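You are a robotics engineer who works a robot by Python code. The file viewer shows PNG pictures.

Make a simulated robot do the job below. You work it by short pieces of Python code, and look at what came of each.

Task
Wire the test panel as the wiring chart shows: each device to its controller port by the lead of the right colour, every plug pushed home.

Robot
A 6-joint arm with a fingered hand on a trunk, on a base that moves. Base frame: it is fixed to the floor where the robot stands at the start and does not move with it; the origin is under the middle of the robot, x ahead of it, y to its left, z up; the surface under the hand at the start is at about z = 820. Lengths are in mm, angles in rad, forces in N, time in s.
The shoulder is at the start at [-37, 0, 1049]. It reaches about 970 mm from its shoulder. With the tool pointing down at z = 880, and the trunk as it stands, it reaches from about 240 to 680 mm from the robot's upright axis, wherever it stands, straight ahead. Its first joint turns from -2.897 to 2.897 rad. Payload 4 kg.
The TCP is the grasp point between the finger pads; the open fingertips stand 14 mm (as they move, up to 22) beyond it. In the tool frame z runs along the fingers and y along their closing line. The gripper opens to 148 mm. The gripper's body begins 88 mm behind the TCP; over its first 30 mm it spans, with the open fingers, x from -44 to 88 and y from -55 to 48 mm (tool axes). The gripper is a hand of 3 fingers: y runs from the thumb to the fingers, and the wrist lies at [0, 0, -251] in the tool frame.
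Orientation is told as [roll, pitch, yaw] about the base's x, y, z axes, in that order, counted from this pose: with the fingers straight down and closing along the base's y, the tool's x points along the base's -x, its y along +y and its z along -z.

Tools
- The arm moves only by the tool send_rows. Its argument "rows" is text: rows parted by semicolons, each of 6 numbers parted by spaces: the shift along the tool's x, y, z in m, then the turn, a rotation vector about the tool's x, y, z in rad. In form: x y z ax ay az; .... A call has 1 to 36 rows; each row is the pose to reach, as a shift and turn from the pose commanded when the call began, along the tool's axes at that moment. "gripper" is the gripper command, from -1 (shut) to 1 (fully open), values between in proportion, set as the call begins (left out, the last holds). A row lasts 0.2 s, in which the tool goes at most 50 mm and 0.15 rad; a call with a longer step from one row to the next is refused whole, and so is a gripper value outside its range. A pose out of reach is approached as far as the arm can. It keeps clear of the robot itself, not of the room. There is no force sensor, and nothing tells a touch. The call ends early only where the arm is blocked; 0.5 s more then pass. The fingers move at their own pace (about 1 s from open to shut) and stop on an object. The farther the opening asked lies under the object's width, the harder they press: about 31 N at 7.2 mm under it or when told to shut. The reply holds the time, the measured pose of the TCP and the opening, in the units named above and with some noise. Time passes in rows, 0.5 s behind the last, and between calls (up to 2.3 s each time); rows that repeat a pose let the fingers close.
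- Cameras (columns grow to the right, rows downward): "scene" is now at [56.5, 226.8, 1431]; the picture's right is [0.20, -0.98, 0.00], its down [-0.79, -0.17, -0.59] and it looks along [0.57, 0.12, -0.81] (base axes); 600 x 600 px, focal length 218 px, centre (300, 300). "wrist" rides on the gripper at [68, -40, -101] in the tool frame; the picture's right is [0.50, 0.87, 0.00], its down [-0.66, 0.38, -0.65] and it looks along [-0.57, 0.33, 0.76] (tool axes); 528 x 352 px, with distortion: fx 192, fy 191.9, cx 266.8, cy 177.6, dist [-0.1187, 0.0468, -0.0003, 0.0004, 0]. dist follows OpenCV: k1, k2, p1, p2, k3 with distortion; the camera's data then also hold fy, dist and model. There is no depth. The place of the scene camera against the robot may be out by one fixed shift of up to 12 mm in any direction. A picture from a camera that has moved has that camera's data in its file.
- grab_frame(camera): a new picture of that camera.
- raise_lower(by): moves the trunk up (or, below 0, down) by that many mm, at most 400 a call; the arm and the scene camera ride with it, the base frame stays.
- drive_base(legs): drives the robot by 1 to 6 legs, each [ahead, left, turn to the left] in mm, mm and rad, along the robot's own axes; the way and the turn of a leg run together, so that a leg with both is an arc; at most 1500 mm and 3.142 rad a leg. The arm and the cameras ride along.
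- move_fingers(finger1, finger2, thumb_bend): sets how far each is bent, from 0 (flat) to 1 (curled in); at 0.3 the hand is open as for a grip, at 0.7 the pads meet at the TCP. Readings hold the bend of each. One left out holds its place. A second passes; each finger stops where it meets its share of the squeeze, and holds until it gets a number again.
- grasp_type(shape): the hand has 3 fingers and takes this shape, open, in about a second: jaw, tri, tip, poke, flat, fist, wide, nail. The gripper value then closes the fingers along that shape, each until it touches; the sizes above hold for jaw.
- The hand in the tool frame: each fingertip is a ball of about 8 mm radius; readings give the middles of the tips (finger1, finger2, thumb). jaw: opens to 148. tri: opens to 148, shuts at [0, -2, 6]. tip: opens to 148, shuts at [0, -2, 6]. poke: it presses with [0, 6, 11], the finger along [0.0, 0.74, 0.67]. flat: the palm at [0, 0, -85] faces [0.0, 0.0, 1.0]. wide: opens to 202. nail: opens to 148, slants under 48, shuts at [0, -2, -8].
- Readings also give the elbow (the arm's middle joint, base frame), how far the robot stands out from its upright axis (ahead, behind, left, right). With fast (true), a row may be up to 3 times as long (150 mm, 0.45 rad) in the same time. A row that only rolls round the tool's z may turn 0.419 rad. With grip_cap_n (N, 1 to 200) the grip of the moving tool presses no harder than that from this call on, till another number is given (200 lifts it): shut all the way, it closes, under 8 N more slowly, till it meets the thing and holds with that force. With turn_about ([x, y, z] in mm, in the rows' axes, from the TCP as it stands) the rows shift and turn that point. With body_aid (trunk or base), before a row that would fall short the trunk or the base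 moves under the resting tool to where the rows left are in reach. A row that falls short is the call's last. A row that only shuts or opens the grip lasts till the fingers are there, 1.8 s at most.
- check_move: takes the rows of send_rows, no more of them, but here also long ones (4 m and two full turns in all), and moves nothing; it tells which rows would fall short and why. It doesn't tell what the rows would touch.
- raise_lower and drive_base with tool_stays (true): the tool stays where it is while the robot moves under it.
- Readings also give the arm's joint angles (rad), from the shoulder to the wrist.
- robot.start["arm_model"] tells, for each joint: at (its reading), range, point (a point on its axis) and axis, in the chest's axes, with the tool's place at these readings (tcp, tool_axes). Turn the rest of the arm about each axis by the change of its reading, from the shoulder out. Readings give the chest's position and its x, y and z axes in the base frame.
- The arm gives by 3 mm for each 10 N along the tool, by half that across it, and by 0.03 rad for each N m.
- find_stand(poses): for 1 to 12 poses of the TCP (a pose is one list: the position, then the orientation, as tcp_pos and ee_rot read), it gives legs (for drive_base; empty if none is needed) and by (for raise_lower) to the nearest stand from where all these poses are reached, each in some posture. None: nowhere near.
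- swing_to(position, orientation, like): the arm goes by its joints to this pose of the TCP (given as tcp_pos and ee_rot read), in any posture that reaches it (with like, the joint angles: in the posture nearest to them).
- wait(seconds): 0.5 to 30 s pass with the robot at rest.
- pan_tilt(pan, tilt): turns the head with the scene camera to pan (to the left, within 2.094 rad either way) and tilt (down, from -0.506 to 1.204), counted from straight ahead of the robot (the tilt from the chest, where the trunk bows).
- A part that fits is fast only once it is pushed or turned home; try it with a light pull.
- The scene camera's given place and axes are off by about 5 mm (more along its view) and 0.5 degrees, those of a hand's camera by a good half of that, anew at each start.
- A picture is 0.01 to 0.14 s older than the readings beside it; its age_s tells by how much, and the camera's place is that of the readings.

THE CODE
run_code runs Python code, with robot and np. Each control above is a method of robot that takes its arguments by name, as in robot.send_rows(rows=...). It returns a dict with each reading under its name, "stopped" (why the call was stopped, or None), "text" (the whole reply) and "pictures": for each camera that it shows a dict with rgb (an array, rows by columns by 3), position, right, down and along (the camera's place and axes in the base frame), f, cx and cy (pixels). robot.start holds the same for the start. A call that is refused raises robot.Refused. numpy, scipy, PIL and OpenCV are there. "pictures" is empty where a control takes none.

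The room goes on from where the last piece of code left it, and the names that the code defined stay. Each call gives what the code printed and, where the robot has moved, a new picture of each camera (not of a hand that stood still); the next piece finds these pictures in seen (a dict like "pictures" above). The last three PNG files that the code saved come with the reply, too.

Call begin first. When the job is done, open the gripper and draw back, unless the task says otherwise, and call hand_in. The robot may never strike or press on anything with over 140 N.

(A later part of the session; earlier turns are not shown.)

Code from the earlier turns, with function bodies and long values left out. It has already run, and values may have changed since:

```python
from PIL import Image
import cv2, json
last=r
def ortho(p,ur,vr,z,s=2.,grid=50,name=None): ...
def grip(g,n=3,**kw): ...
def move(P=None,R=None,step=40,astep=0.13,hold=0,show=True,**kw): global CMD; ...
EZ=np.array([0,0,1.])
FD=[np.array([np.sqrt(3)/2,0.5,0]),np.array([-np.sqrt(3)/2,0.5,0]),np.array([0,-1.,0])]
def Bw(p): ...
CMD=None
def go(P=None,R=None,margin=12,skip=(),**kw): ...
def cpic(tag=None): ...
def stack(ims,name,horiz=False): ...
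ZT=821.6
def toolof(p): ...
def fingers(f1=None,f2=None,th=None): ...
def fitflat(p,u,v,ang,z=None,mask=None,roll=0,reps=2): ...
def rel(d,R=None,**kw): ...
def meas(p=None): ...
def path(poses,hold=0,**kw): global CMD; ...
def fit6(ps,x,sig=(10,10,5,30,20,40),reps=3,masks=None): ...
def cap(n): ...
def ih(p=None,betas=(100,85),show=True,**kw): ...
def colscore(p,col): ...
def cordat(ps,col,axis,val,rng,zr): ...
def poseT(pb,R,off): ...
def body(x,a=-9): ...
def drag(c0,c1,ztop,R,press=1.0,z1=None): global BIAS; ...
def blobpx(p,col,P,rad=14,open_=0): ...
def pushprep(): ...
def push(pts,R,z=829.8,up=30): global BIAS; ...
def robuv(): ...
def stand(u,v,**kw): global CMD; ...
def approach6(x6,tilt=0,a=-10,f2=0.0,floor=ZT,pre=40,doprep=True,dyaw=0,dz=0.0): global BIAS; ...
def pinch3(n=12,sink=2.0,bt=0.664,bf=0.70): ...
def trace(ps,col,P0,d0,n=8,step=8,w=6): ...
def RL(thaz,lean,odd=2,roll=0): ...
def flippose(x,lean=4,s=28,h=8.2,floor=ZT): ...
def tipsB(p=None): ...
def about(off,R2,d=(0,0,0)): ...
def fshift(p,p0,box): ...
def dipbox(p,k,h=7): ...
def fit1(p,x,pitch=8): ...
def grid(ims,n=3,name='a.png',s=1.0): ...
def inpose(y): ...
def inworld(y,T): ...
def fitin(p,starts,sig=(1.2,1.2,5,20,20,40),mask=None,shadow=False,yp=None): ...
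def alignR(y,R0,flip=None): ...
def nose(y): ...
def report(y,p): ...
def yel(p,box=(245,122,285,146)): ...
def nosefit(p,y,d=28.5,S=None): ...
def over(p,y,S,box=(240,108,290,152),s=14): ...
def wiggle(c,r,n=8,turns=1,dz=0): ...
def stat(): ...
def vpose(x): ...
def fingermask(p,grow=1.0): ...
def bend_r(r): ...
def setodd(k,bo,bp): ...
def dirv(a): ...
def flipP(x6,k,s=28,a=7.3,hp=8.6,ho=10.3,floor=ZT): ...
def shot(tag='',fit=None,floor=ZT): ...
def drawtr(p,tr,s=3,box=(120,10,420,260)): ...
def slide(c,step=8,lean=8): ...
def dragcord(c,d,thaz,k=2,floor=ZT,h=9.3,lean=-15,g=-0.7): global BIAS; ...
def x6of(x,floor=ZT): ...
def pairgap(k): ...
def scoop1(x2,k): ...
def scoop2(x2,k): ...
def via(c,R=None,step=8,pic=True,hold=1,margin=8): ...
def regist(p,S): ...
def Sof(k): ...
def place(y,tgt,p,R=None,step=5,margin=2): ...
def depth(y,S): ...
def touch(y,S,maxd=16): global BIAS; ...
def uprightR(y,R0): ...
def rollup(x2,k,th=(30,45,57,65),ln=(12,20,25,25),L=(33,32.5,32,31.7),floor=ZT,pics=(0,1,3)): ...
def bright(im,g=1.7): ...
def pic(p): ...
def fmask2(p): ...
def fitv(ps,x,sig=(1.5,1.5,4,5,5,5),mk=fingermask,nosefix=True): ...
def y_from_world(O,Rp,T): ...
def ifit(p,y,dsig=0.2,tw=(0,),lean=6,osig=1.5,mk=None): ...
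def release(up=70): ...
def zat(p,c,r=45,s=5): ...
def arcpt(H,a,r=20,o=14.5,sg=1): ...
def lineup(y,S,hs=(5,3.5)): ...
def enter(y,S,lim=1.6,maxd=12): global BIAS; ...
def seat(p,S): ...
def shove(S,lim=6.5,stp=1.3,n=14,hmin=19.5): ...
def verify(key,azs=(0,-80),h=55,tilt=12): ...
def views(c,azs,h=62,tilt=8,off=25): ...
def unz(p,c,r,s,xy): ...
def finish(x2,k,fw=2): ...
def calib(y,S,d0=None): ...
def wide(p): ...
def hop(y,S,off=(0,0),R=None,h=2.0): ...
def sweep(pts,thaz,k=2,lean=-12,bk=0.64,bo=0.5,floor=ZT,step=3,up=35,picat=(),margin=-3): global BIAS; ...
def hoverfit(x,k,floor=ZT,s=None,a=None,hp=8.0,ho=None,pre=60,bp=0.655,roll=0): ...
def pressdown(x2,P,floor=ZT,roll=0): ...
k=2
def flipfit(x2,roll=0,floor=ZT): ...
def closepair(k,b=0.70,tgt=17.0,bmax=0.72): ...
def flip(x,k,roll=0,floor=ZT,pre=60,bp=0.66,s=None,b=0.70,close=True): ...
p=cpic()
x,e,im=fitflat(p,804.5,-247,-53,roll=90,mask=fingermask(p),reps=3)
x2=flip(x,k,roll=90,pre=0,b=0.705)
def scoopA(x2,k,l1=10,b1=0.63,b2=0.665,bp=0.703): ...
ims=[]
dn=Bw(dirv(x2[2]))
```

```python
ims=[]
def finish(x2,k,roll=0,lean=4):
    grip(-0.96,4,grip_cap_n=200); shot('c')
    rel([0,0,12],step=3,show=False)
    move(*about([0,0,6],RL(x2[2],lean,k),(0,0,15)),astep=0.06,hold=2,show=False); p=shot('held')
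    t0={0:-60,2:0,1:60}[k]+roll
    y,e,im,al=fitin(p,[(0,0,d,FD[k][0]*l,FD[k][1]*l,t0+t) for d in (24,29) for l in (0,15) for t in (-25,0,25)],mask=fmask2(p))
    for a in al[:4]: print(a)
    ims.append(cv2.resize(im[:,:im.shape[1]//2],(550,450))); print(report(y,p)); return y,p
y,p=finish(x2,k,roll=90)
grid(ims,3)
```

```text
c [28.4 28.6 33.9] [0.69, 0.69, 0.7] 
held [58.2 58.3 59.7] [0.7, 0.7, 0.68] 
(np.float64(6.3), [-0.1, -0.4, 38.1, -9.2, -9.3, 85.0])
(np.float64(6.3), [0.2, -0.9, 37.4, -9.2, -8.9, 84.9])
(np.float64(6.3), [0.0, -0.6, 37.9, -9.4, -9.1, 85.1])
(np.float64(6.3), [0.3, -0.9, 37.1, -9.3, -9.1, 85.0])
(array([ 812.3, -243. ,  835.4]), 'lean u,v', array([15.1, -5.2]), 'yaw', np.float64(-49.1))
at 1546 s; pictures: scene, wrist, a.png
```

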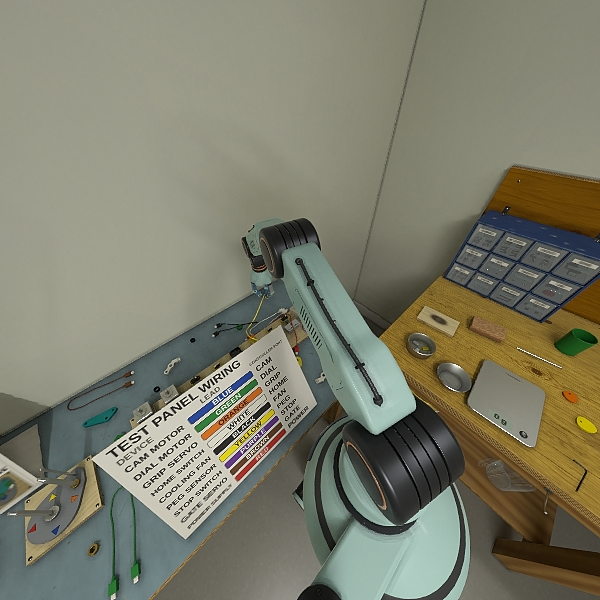

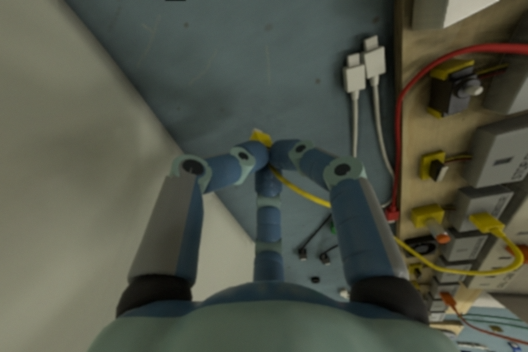

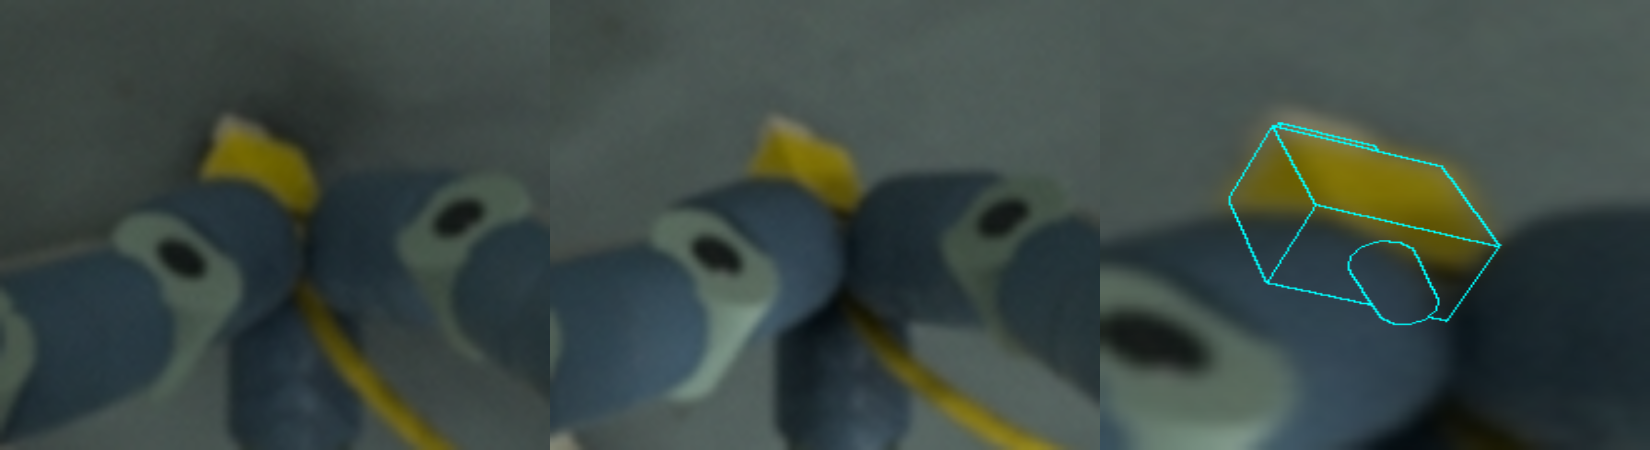

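```python
ims=[]
def ringh(floor=ZT,p=None):
    Pt,Rt=meas(p); return (Pt+Rt@[0,0,6.])[2]-floor
y,im=ifit(p,[0,-0.7,35,-9,-9,85],dsig=0.3,osig=3)
St=np.array([808,-240,ZT])
p=place(y,St+[0,0,4],p,uprightR(y,CMD[1])); y,im=ifit(p,y,osig=3); pic(p); print(ringh())
fingers(0.703,0.703,0.672); p=cpic(); pic(p); print(np.round(last['fingertips'],1))
for i in range(4):
    rel([0,0,-2.5],step=2,hold=1,show=False); p=cpic(); pic(p); print(round(ringh(p=p),1))
grid(ims,3)
```

```text
fit [ 1.  -2.4 35.  -9.3 -8.  84.4] 6.4 [ 811.4 -244.2  838.3] lean u,v [14.6 -4.2] yaw -48.4
Traceback (most recent call last):
  File "code227", line 6, in <module>
    p=place(y,St+[0,0,4],p,uprightR(y,CMD[1])); y,im=ifit(p,y,osig=3); pic(p); print(ringh())
  File "code143", line 19, in place
    go(*about(nose(y),R,Bw(tgt-n)),step=step,astep=0.08,hold=3,show=False,margin=margin); return cpic()
    ~~^^^^^^^^^^^^^^^^^^^^^^^^^^^^^^^^^^^^^^^^^^^^^^^^^^^^^^^^^^^^^^^^^^^^^^^^^^^^^^^^^^
  File "code23", line 17, in go
    if not s['ok'] or s['clear'][0]<margin: raise RuntimeError('path check: %s'%s)
                                            ^^^^^^^^^^^^^^^^^^^^^^^^^^^^^^^^^^^^^^
RuntimeError: path check: {'ok': False, 'why': 'reach', 'q': array([ 0.3,  1.4,  0. ,  0.3, -0. ,  1.5, -2.5]), 'clear': (2.4, 'wall', 'wrist'), 'jm': np.float64(0.3057923492546911)}
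at 1546 s; pictures: none, as the robot has not moved
```

```python
rel([0,0,10],show=False)
stand(163,-130,tool_stays=True); rel([0,0,0],show=False,hold=1); p=cpic()
St=np.array([775,-215,ZT])
p=place(y,St+[0,0,15],p,uprightR(y,CMD[1])); y,im=ifit(p,y,osig=3)
p=place(y,St+[0,0,4],p,uprightR(y,CMD[1])); y,im=ifit(p,y,osig=3); pic(p); print(ringh())
fingers(0.703,0.703,0.672); p=cpic(); pic(p); print(np.round(last['fingertips'],1))
for i in range(4):
    rel([0,0,-2.5],step=2,hold=1,show=False); p=cpic(); pic(p); print(round(ringh(p=p),1))
grid(ims,3)
```

```text
stand [ 162.5 -101.4    0.2] stopped in leg 1: the robot was blocked (the scanner: something stands in the base's way); the commanded pose is now the measured one ["stopped in leg 1: the robot was blocked (the scanner: something stands in the base's way); the commanded pose is now the measured one"]
fit [  1.4   0.7  35.1  -9.  -10.9  88.2] 7.4 [ 773.8 -216.   837.1] lean u,v [ 1.3 -2.4] yaw -51.0
fit [  1.4   0.7  35.1  -9.  -10.9  88.2] 7.1 [ 774.3 -213.8  825.4] lean u,v [0.1 0.1] yaw -50.9
46.477356114738654
[[  8.1   4.5   6.6]
 [ -8.1   4.1   6.5]
 [ -0.6 -12.5   6.2]]
44.0
42.4
39.2
37.5
at 1558 s; pictures: scene, wrist, a.png
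```

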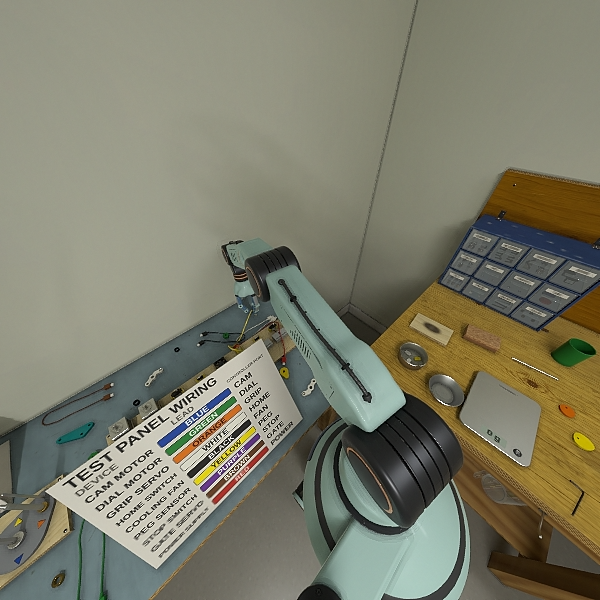

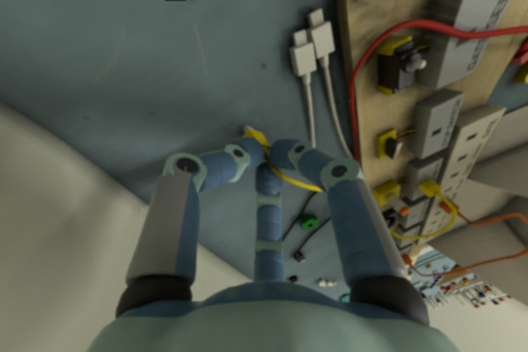

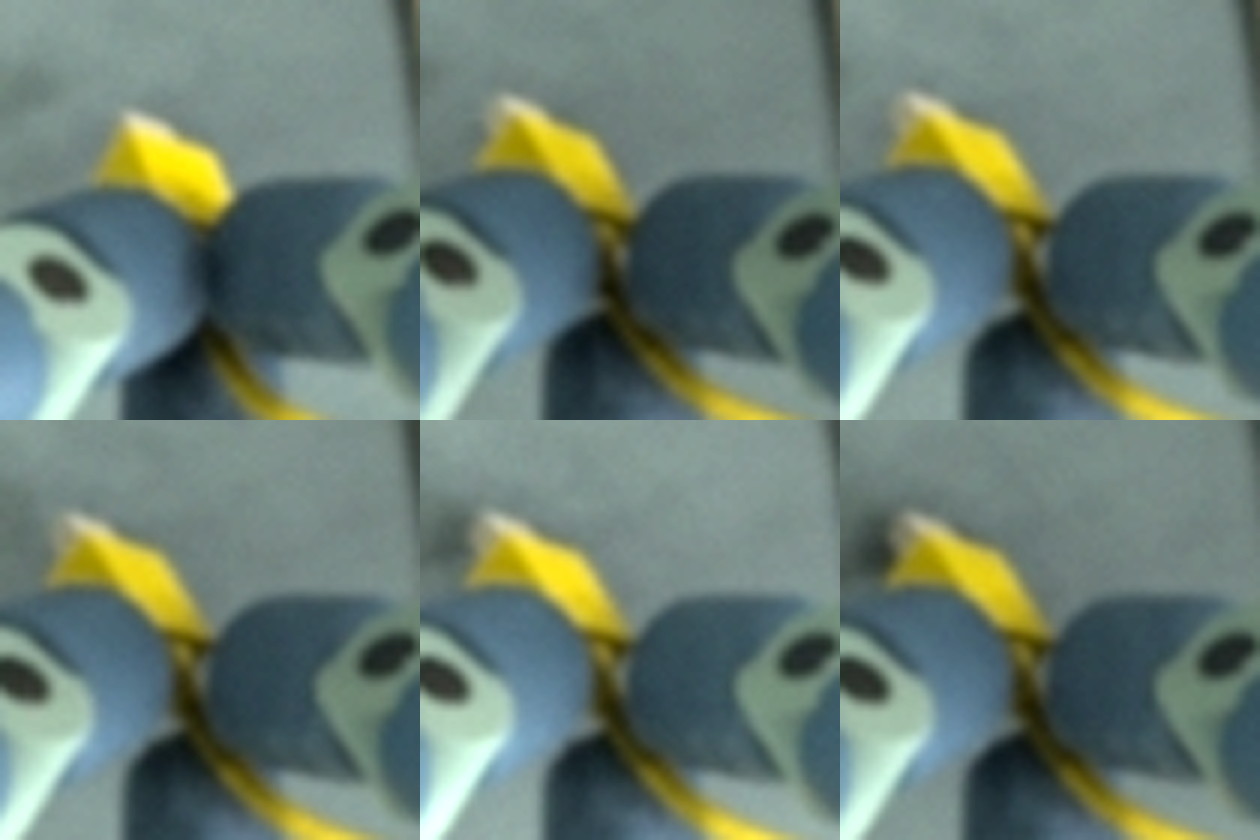

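```python
ims=[]
y,im=ifit(p,[0,-1.5,28.5,-9,-19,85],dsig=0.3,osig=2); ims.append(cv2.resize(im[:,:im.shape[1]//2],(420,420)))
p=place(y,St+[0,0,2],p,uprightR(y,CMD[1])); y,im=ifit(p,y,osig=2); pic(p); print(ringh())
for i in range(4):
    rel([0,0,-2.0],step=2,hold=1,show=False); p=cpic(); pic(p); print(round(ringh(p=p),1))
grid(ims,3)
```

```text
fit [  1.   -2.9  28.6  -5.  -24.9  95.5] 6.5 [ 780.6 -225.1  823.6] lean u,v [  5.6 -13.2] yaw -56.3
Traceback (most recent call last):
  File "code229", line 3, in <module>
    p=place(y,St+[0,0,2],p,uprightR(y,CMD[1])); y,im=ifit(p,y,osig=2); pic(p); print(ringh())
  File "code143", line 19, in place
    go(*about(nose(y),R,Bw(tgt-n)),step=step,astep=0.08,hold=3,show=False,margin=margin); return cpic()
    ~~^^^^^^^^^^^^^^^^^^^^^^^^^^^^^^^^^^^^^^^^^^^^^^^^^^^^^^^^^^^^^^^^^^^^^^^^^^^^^^^^^^
  File "code23", line 17, in go
    if not s['ok'] or s['clear'][0]<margin: raise RuntimeError('path check: %s'%s)
                                            ^^^^^^^^^^^^^^^^^^^^^^^^^^^^^^^^^^^^^^
RuntimeError: path check: {'ok': False, 'why': 'reach', 'q': array([ 0.3,  1.5,  0. ,  0.2,  0.2,  1.7, -2.5]), 'clear': (-3.3, 'wall', 'wrist'), 'jm': np.float64(0.29556518238801244)}
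at 1558 s; pictures: none, as the robot has not moved
```

```python
ims=[]
rel([0,0,6],step=3,show=False); grip(-0.96,4,grip_cap_n=200); p=cpic()
y,im=ifit(p,[0,-1,29,-9,-12,88],dsig=0.3,osig=2)
St=np.array([765,-205,ZT])
p=place(y,St+[0,0,5],p,uprightR(y,CMD[1])); y,im=ifit(p,y,osig=2); pic(p); print(ringh())
BIAS=meas()[0]-CMD[0]
for i in range(6):
    rel([0,0,-1.5],hold=1,show=False); n,er,p=depth(y,St); pic(p); print(round(ringh(p=p),1),np.round(n,1),np.round(er,1))
    if er[2]>1.2: break
grid(ims,4)
```

```text
fit [  2.2  -3.6  29.1  -7.9 -12.1  89.2] 6.7 [ 777.4 -219.8  826.2] lean u,v [-0.1 -1.6] yaw -51.6
fit [  2.5  -5.   29.1  -7.6 -15.   90.6] 7.3 [ 764.7 -208.3  827.3] lean u,v [ 1.4 -2.7] yaw -52.9
42.7215127639879
41.3 [-0.2 -1.4  3.4] [-1.   0.2  0. ]
40.5 [ 1.6 -1.1  2.6] [0.8 0.4 0.8]
39.9 [ 1.2 -1.7  2. ] [ 0.5 -0.1  1.6]
at 1564 s; pictures: scene, wrist, a.png
```

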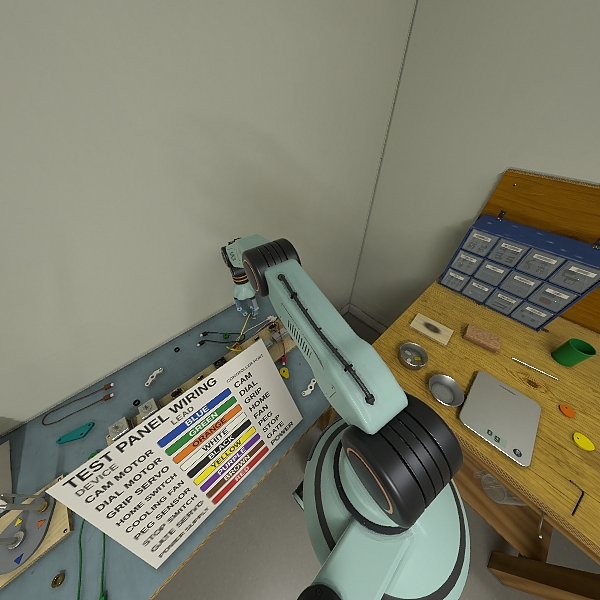

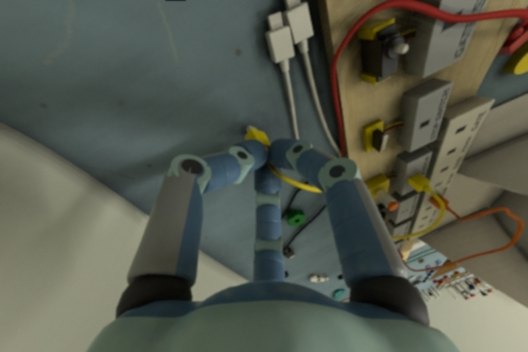

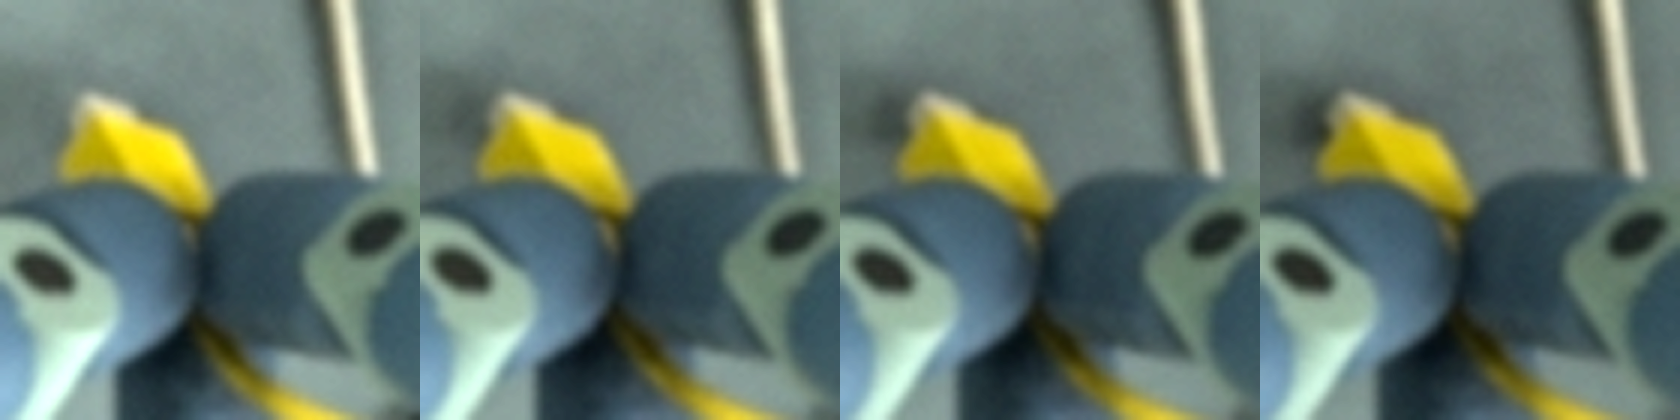

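```python
ims=[]
rel([0,0,4],step=3,show=False); fingers(0.703,0.703,0.668); p=cpic()
y,im=ifit(p,[1,-2.5,31,-6,-24,92],dsig=0.3,osig=2); pic(p)
ax=inworld(y,toolof(p))[1][:,0]
for i in range(7):
    rel(ax*2.0,step=2,hold=1,show=False); p=cpic(); pic(p); print(round(ringh(p=p),1))
grid(ims,4)
```

```text
fit [ -0.2  -0.3  31.   -3.1 -27.4  98.7] 7.0 [ 768.4 -209.8  827.7] lean u,v [  5.6 -14.9] yaw -59.1
40.5
38.1
37.3
34.8
33.4
33.5
31.2
at 1570 s; pictures: scene, wrist, a.png
```

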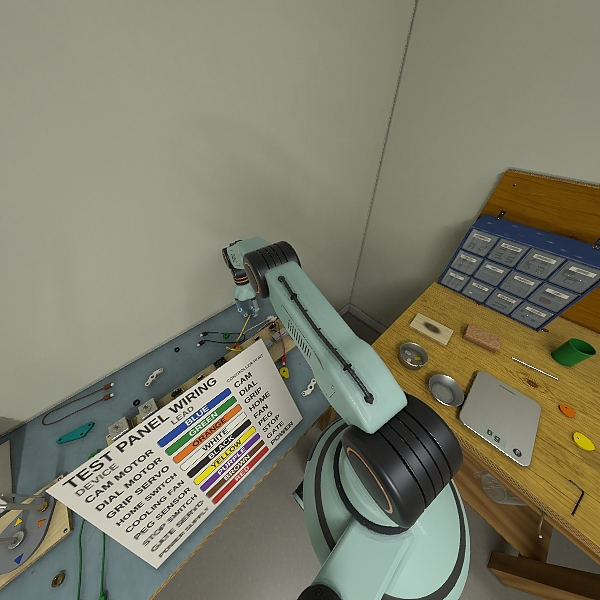

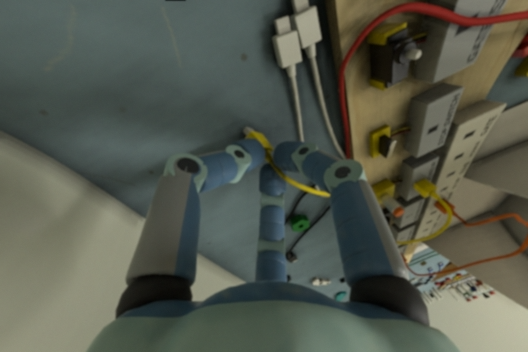

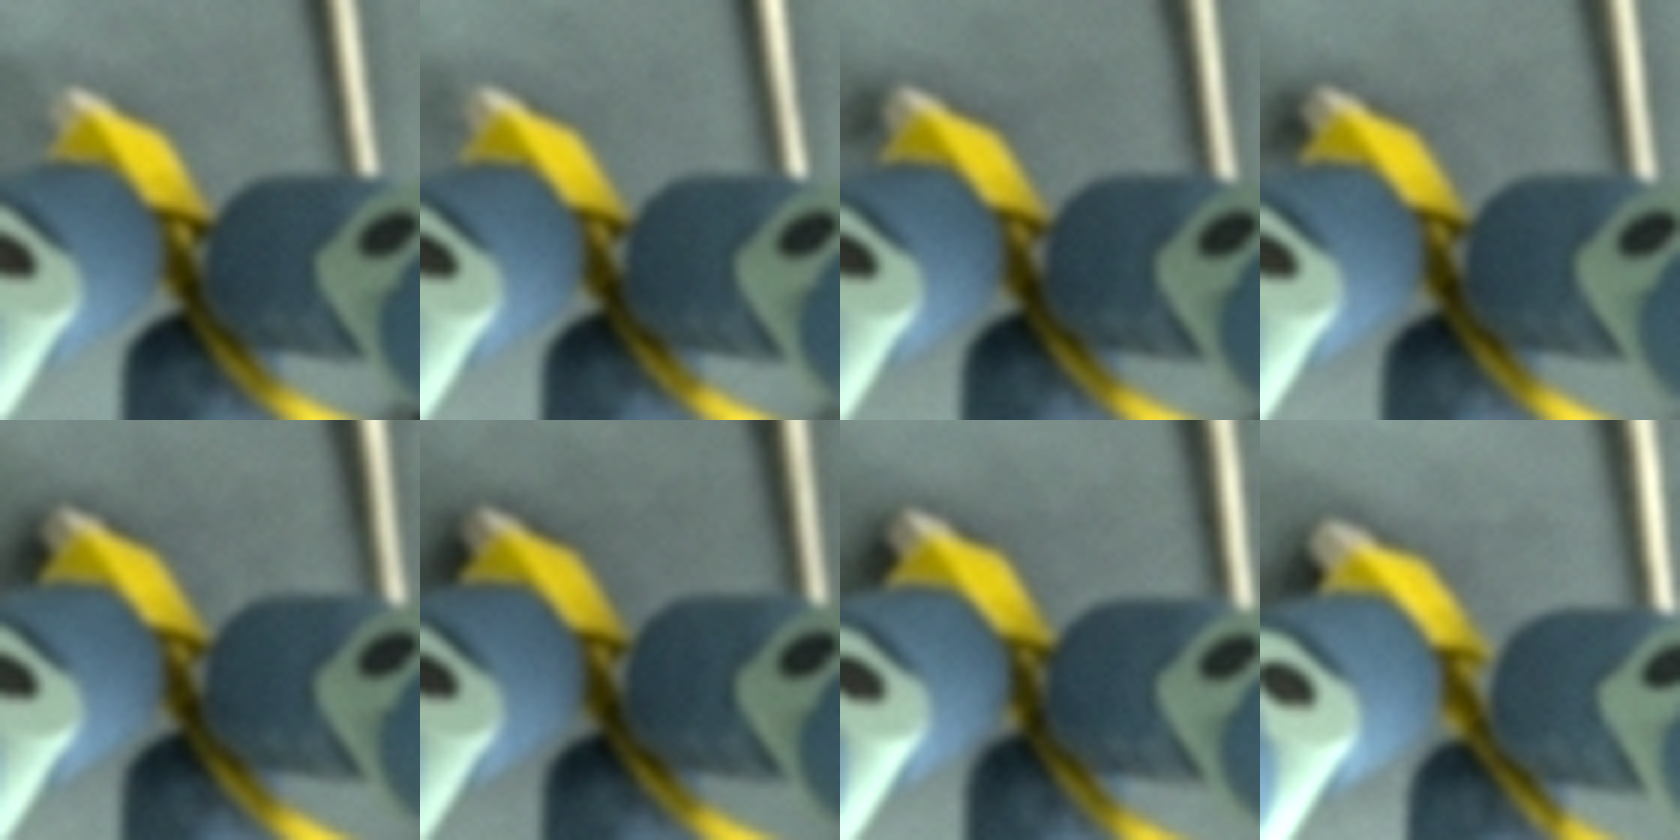

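```python
ims=[]
hz=ax*[1,1,0]; hz/=np.linalg.norm(hz)
rel([0,0,2.5],step=2,hold=1,show=False); p=cpic(); pic(p); print(round(ringh(p=p),1))
for i in range(6):
    rel(hz*2.2,step=2,hold=1,show=False); p=cpic(); pic(p); print(round(ringh(p=p),1),pairgap(2))
grid(ims,4)
```

```text
33.3
34.4 16.5
32.6 13.7
32.5 14.5
33.5 13.9
34.5 15.9
32.4 15.1
at 1578 s; pictures: scene, wrist, a.png
```

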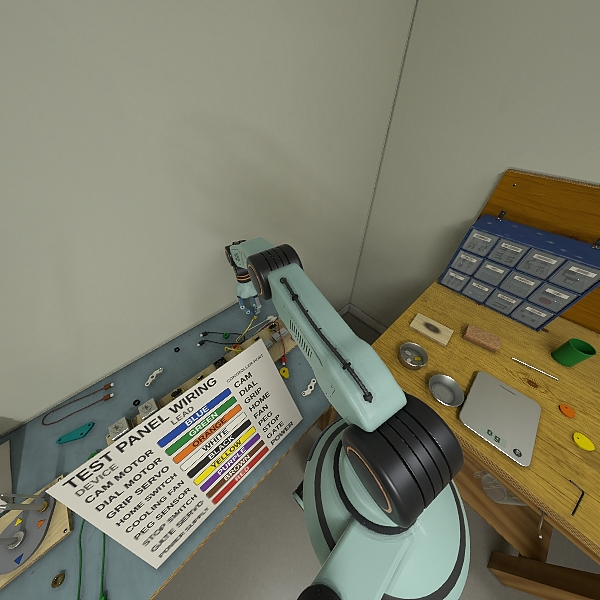

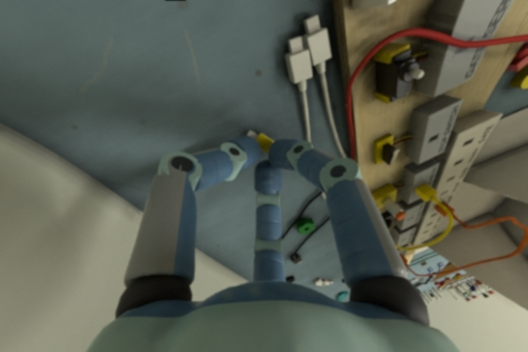

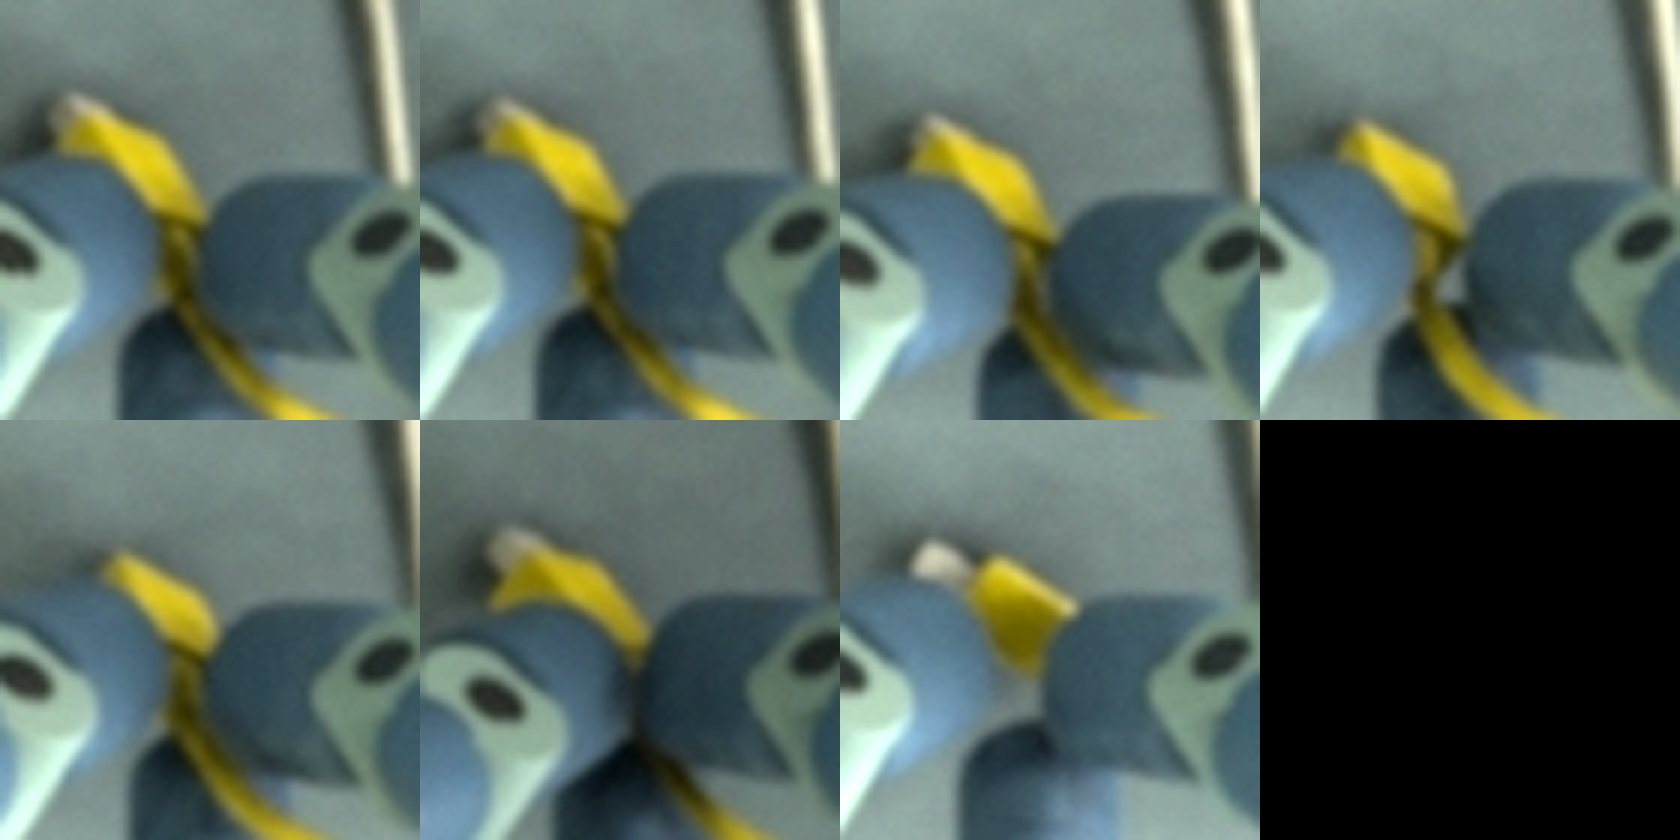

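```python
ims=[]
rel([0,0,30],step=8,show=False); grip(-0.4,3,grip_cap_n=200)
ps=views([765,-205,ZT],(30,-60),h=66)
stack([ortho(q,(680,840),(-290,-90),ZT+4,s=4,grid=20) for q in ps],'a.png',True)
```

```text
at 1586 s; pictures: scene, wrist, a.png
```

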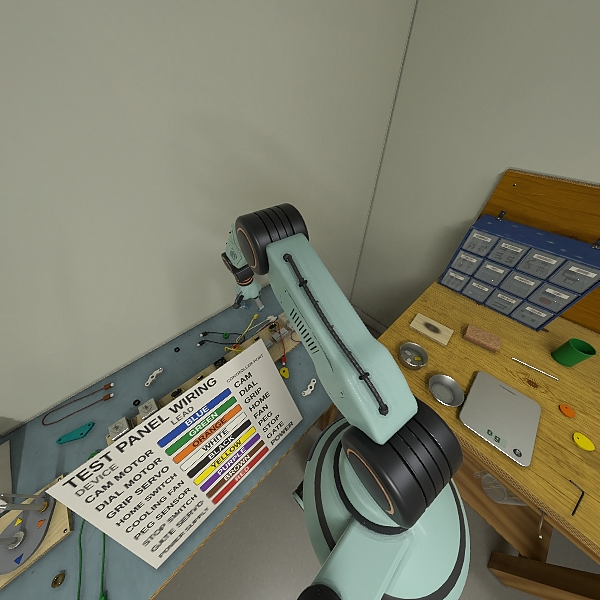

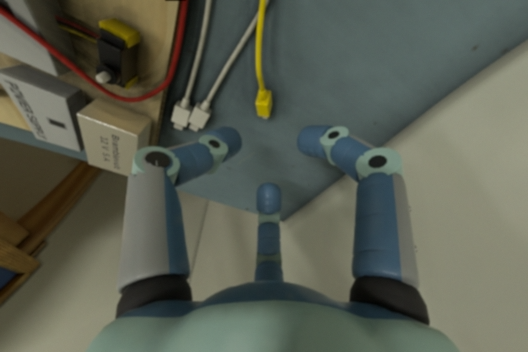

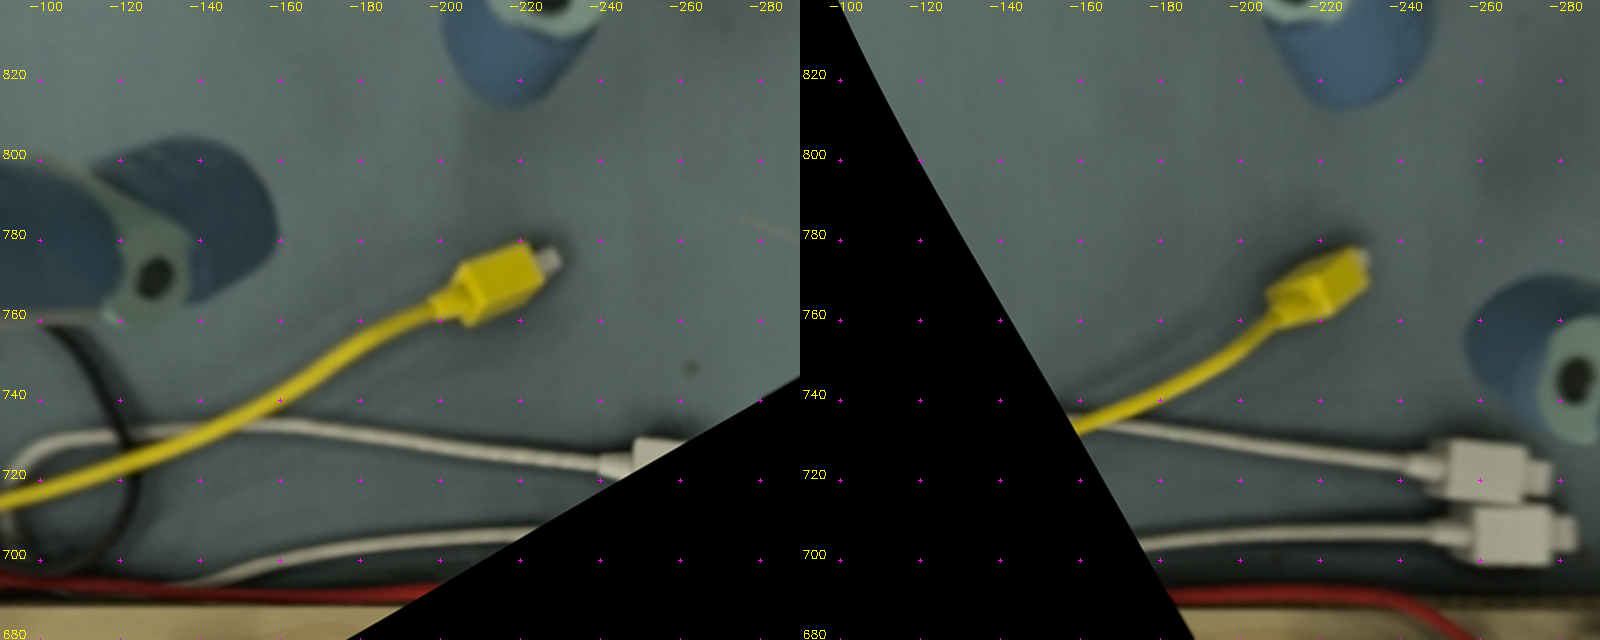

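```python
out=[]
for pt in (10,25):
  for rl in (70,90,110):
    x6,e,im=fit6(ps,[772,-221,ZT+7,-68,pt,rl],sig=(5,5,3,15,15,30)); out.append((e,x6,im))
out.sort(key=lambda o:o[0])
for o_ in out: print(round(o_[0],1),np.round(o_[1]-[0,0,ZT,0,0,0],1))
x6=out[0][1]; stack(out[0][2],'a.png')
```

```text
9.6 [ 770.4 -221.8    7.3  -54.9   27.7  102.9]
10.7 [ 771.9 -222.2    4.3  -61.5   12.2  102.4]
10.8 [ 772.  -222.3    5.1  -60.7   12.2  103.1]
10.8 [ 771.9 -222.2    5.3  -60.7   13.   103.1]
14.8 [ 773.8 -219.6    5.6  -63.6   10.5   59.5]
15.1 [ 772.4 -221.1    7.5  -66.2    5.    50.1]
at 1586 s; pictures: a.png
```

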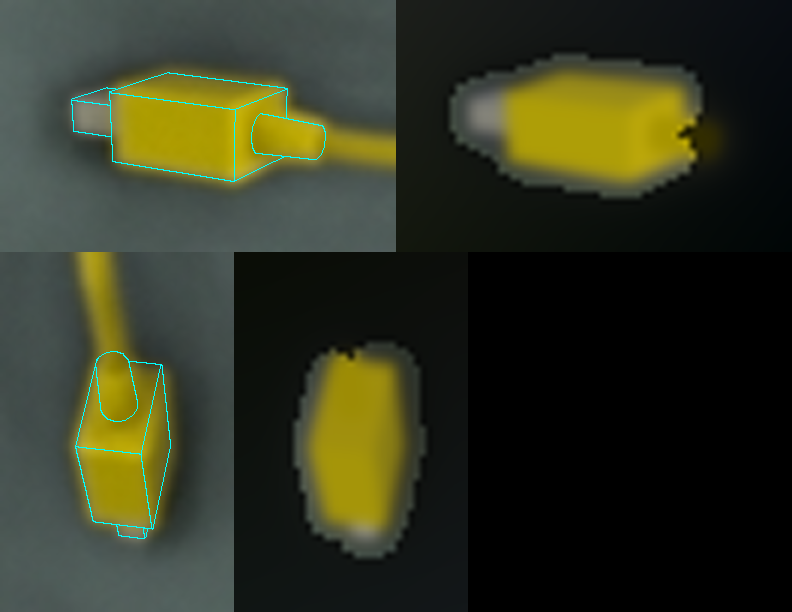

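```python
def rollarc(N,ang,k,th0,ln0,th1=54,ln1=26,L=34.3,floor=ZT,n=5,pics=True):
    m=-FD[k]*4.7+EZ*6; p=cpic(); Pt,Rt=meas(p); Pc=toolof(p)[0]; b=np.r_[Pc[:2],Pt[2]]-CMD[0]; ps=[]
    for i in range(1,n*2+1):
        f=i/(2*n); t=np.radians(th0+(th1-th0)*f); R=RL(ang,ln0+(ln1-ln0)*min(1,f*1.3),k)
        ps.append((poseT(np.array([N[0],N[1],floor+L*np.sin(t)])-dirv(ang)*L*np.cos(t),R,m)-b,R))
    path(ps[:n],hold=0)
    if pics: shot('mid gap %s'%pairgap(k),floor=floor)
    path(ps[n:],hold=1); shot('top gap %s'%pairgap(k),floor=floor)
def servo(P,R,step=4,n=1,margin=-3):
    for i in range(n):
        p=cpic(); Pt,Rt=toolof(p); d=P-Pt; d[2]=P[2]-meas(p)[0][2]
        go(CMD[0]+d,R,step=step,hold=2,show=False,margin=margin)
ims=[]; k=2; m=-FD[k]*4.7+EZ*6; ang=x6[3]; pt=np.radians(x6[4])
N=x6[:2]+dirv(ang)[:2]*(8.1*np.cos(pt)-4*np.sin(pt)); th0=x6[4]-5; L=34.3
R=RL(ang,14,k); M=np.array([*N,ZT+L*np.sin(np.radians(th0))])-dirv(ang)*L*np.cos(np.radians(th0)); P=poseT(M,R,m)
go(P+[0,0,50],R,show=False,margin=5); grip(-0.65,3,grip_cap_n=200); setodd(k,0.54,0.645)
go(P+[0,0,20],R,hold=2,show=False,margin=4); shot('hover')
servo(P,R); cap(10); shot('down')
closepair(k,0.70,tgt=17.2); shot('closed')
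grid(ims,3)
```

```text
hover [30.2 30.5 41.2] [0.64, 0.64, 0.54] 
down [12.2 12.5 23.2] [0.64, 0.64, 0.54] 
pair 0.7 16.8
closed [13.  12.2 23.2] [0.69, 0.68, 0.54]
at 1595 s; pictures: scene, wrist, a.png
```

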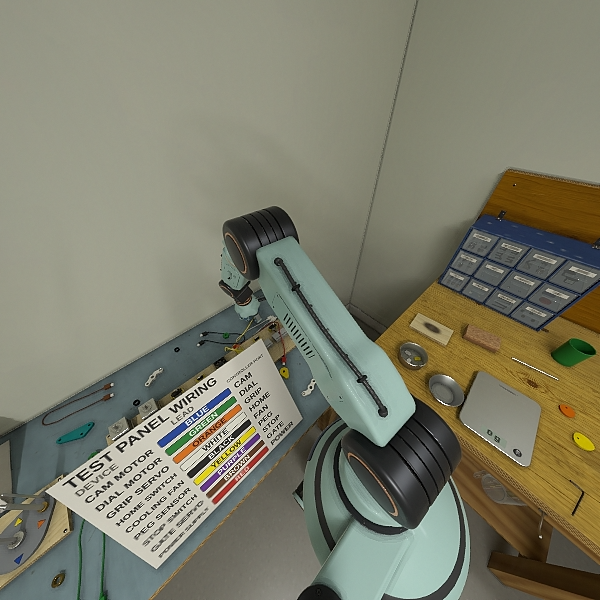

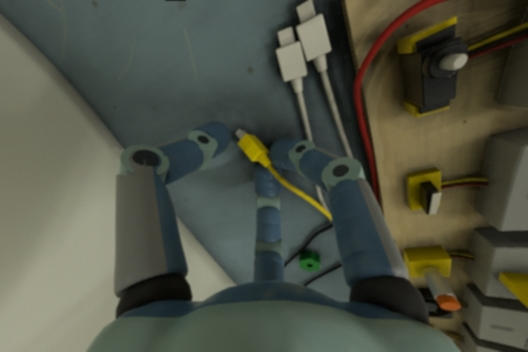

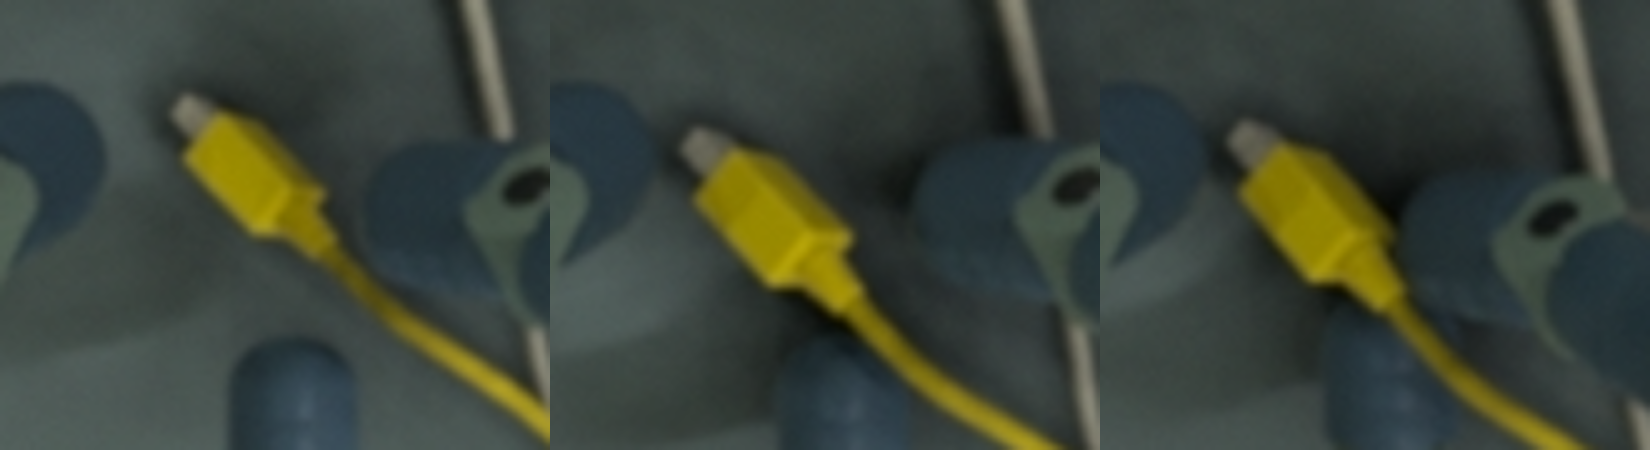

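```python
ims=[]
setodd(k,None,0.704)
rollarc(N,ang,k,th0,14,th1=54,ln1=26)
setodd(k,0.63,None); shot('odd')
grid(ims,3)
```

```text
mid gap 15.1 [21.8 22.7 36.1] [0.7, 0.7, 0.54] 
top gap 15.1 [28.  28.9 45.1] [0.7, 0.7, 0.54] 
odd [28.  28.9 38.8] [0.7, 0.7, 0.63]
at 1601 s; pictures: scene, wrist, a.png
```

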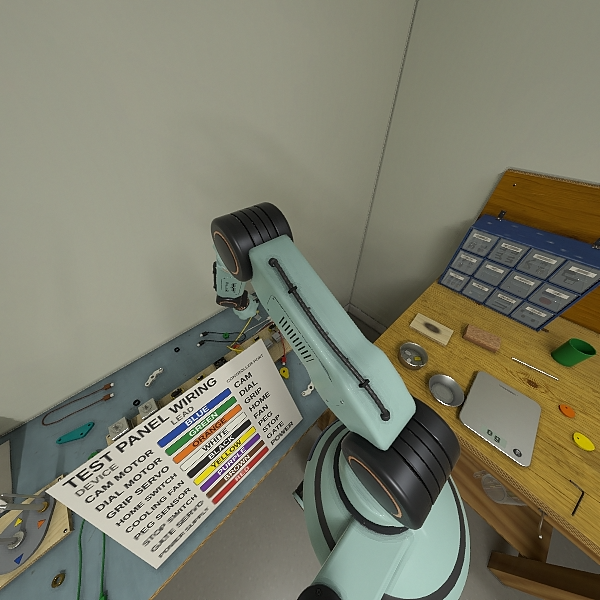

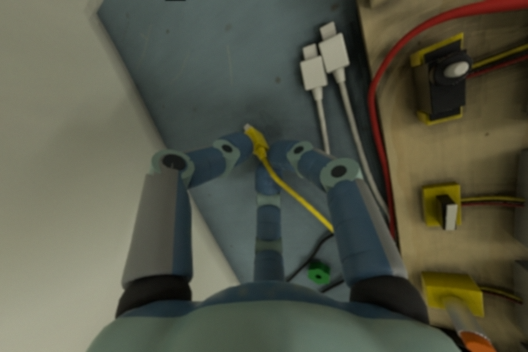

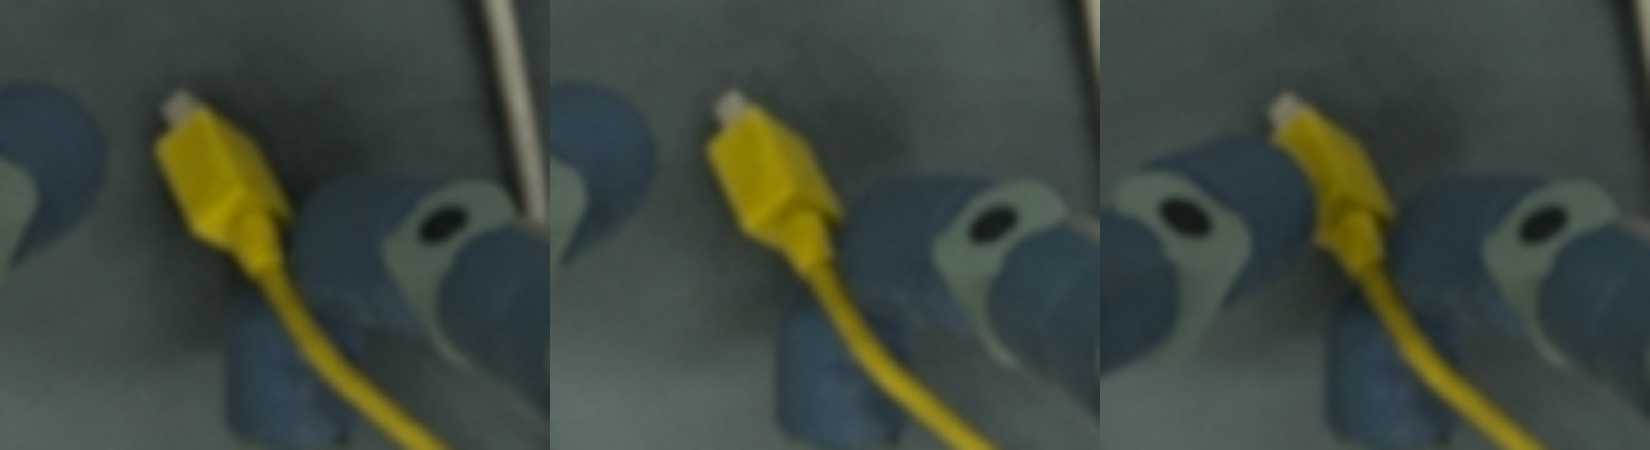

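```python
ims=[]
setodd(k,0.60,None)
for ln,dz in ((36,8),(46,8),(54,6)):
    go(*about(m,RL(ang,ln,k),(0,0,dz)),astep=0.05,step=4,hold=1,show=False,margin=3); shot('lean %d'%ln)
print(last['joint angles'])
grid(ims,3)
```

```text
lean 36 [37.  37.9 54.9] [0.7, 0.7, 0.6] 
lean 46 [44.4 45.4 66.3] [0.7, 0.7, 0.6] 
lean 54 [50.8 51.7 75.4] [0.7, 0.7, 0.6] 
[-0.117, 0.927, 0.0, 1.787, -1.792, 0.82, -0.435]
at 1605 s; pictures: scene, wrist, a.png
```

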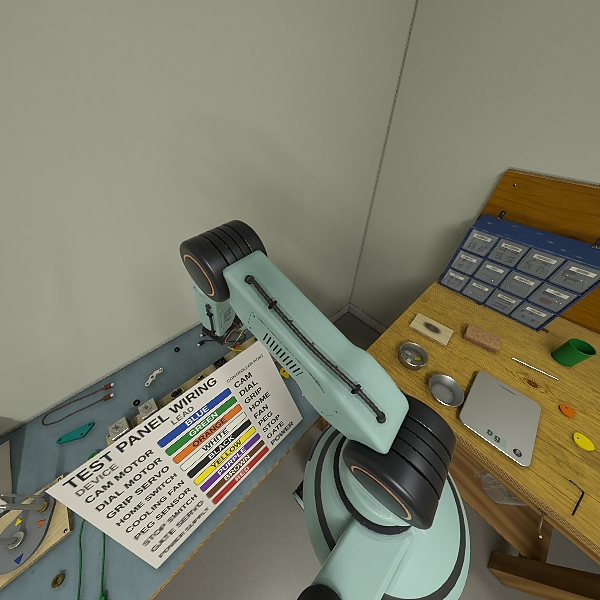

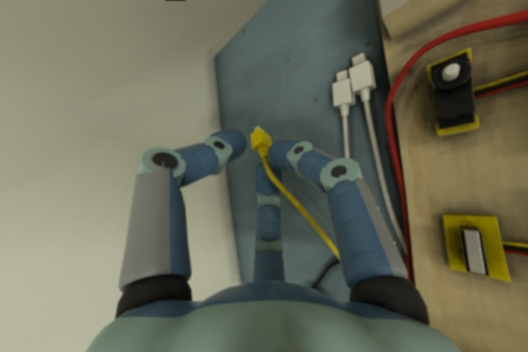

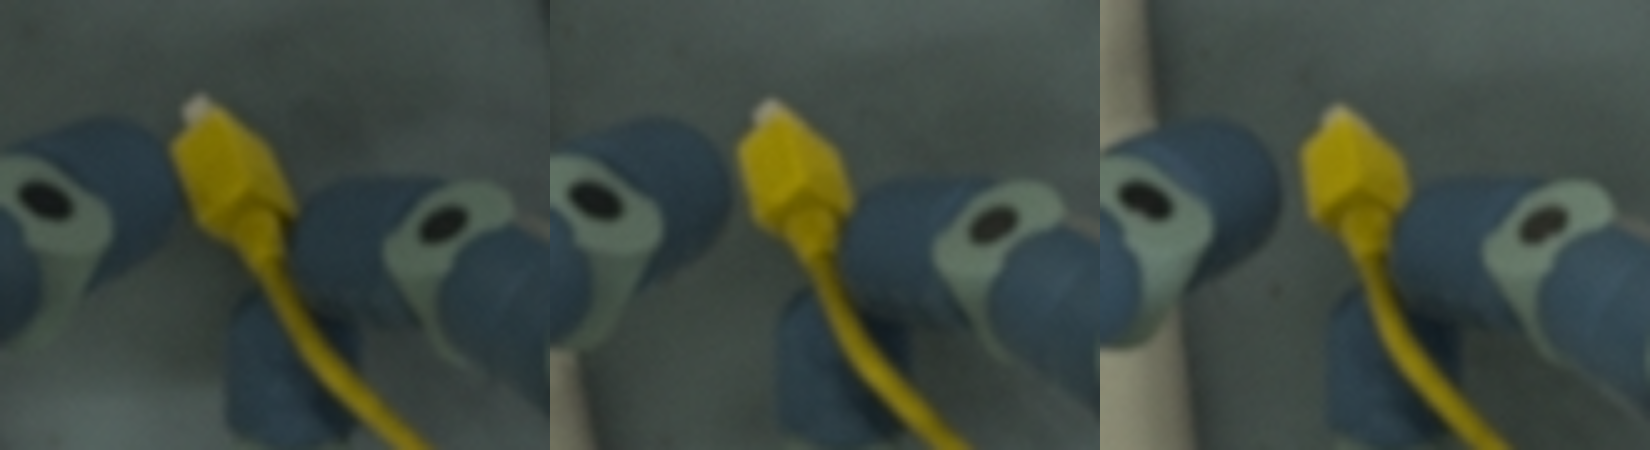

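```python
ims=[]
p=cpic()
y,e,im,al=fitin(p,[(0,-2,d,0,-l,90) for d in (26,31) for l in (10,22)],mask=fmask2(p),sig=(3,3,6,20,20,40))
for a in al: print(a)
Image.fromarray(im).save('a.png'); print(report(y,p),np.round(last['fingertips'],1))
```

```text
(np.float64(7.0), [-3.1, -1.7, 31.9, 2.5, -10.3, 106.0])
(np.float64(7.0), [-2.3, -2.3, 30.7, 2.1, -9.7, 107.0])
(np.float64(7.0), [-1.3, -2.9, 29.2, 1.6, -9.8, 107.7])
(np.float64(7.0), [-2.1, -2.5, 30.6, 1.8, -9.5, 106.4])
(array([ 786.5, -241.9,  860. ]), 'lean u,v', array([ 27.7, -43.5]), 'yaw', np.float64(-88.3)) [[  7.6   3.8   5.8]
 [ -7.5   3.1   5.2]
 [  0.2 -26.7   5.9]]
at 1605 s; pictures: a.png
```

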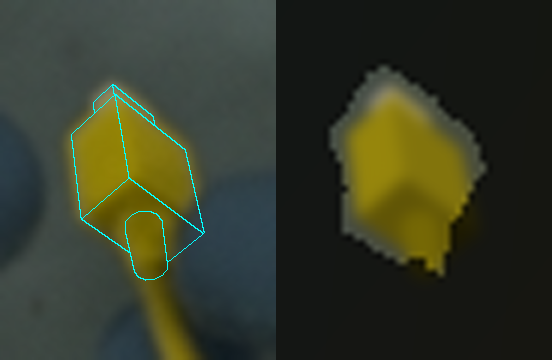

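```python
ims=[]
setodd(k,0.66,None); shot('odd'); grip(-0.96,4,grip_cap_n=200); shot('c')
go(*about([0,0,6],RL(ang,6,k),(0,0,5)),astep=0.07,hold=2,show=False,margin=3); p=shot('held')
y,e,im,al=fitin(p,[(0,0,d,0,-l,100+t) for d in (24,29) for l in (0,15) for t in (-20,10)],mask=fmask2(p))
for a in al[:4]: print(a)
ims.append(cv2.resize(im[:,:im.shape[1]//2],(550,450)))
grid(ims,2)
```

```text
odd [50.6 51.6 66.3] [0.7, 0.7, 0.66] 
c [52.2 52.7 63.2] [0.71, 0.71, 0.67] 
held [57.3 57.1 59.7] [0.7, 0.7, 0.68] 
(np.float64(7.9), [0.3, -0.4, 32.1, -2.9, -7.2, 104.0])
(np.float64(7.9), [-0.0, -0.1, 32.5, -2.6, -7.3, 103.8])
(np.float64(7.9), [0.2, -0.5, 32.6, -3.5, -6.3, 103.4])
(np.float64(7.9), [0.2, -0.5, 32.5, -3.2, -6.4, 103.9])
at 1610 s; pictures: scene, wrist, a.png
```

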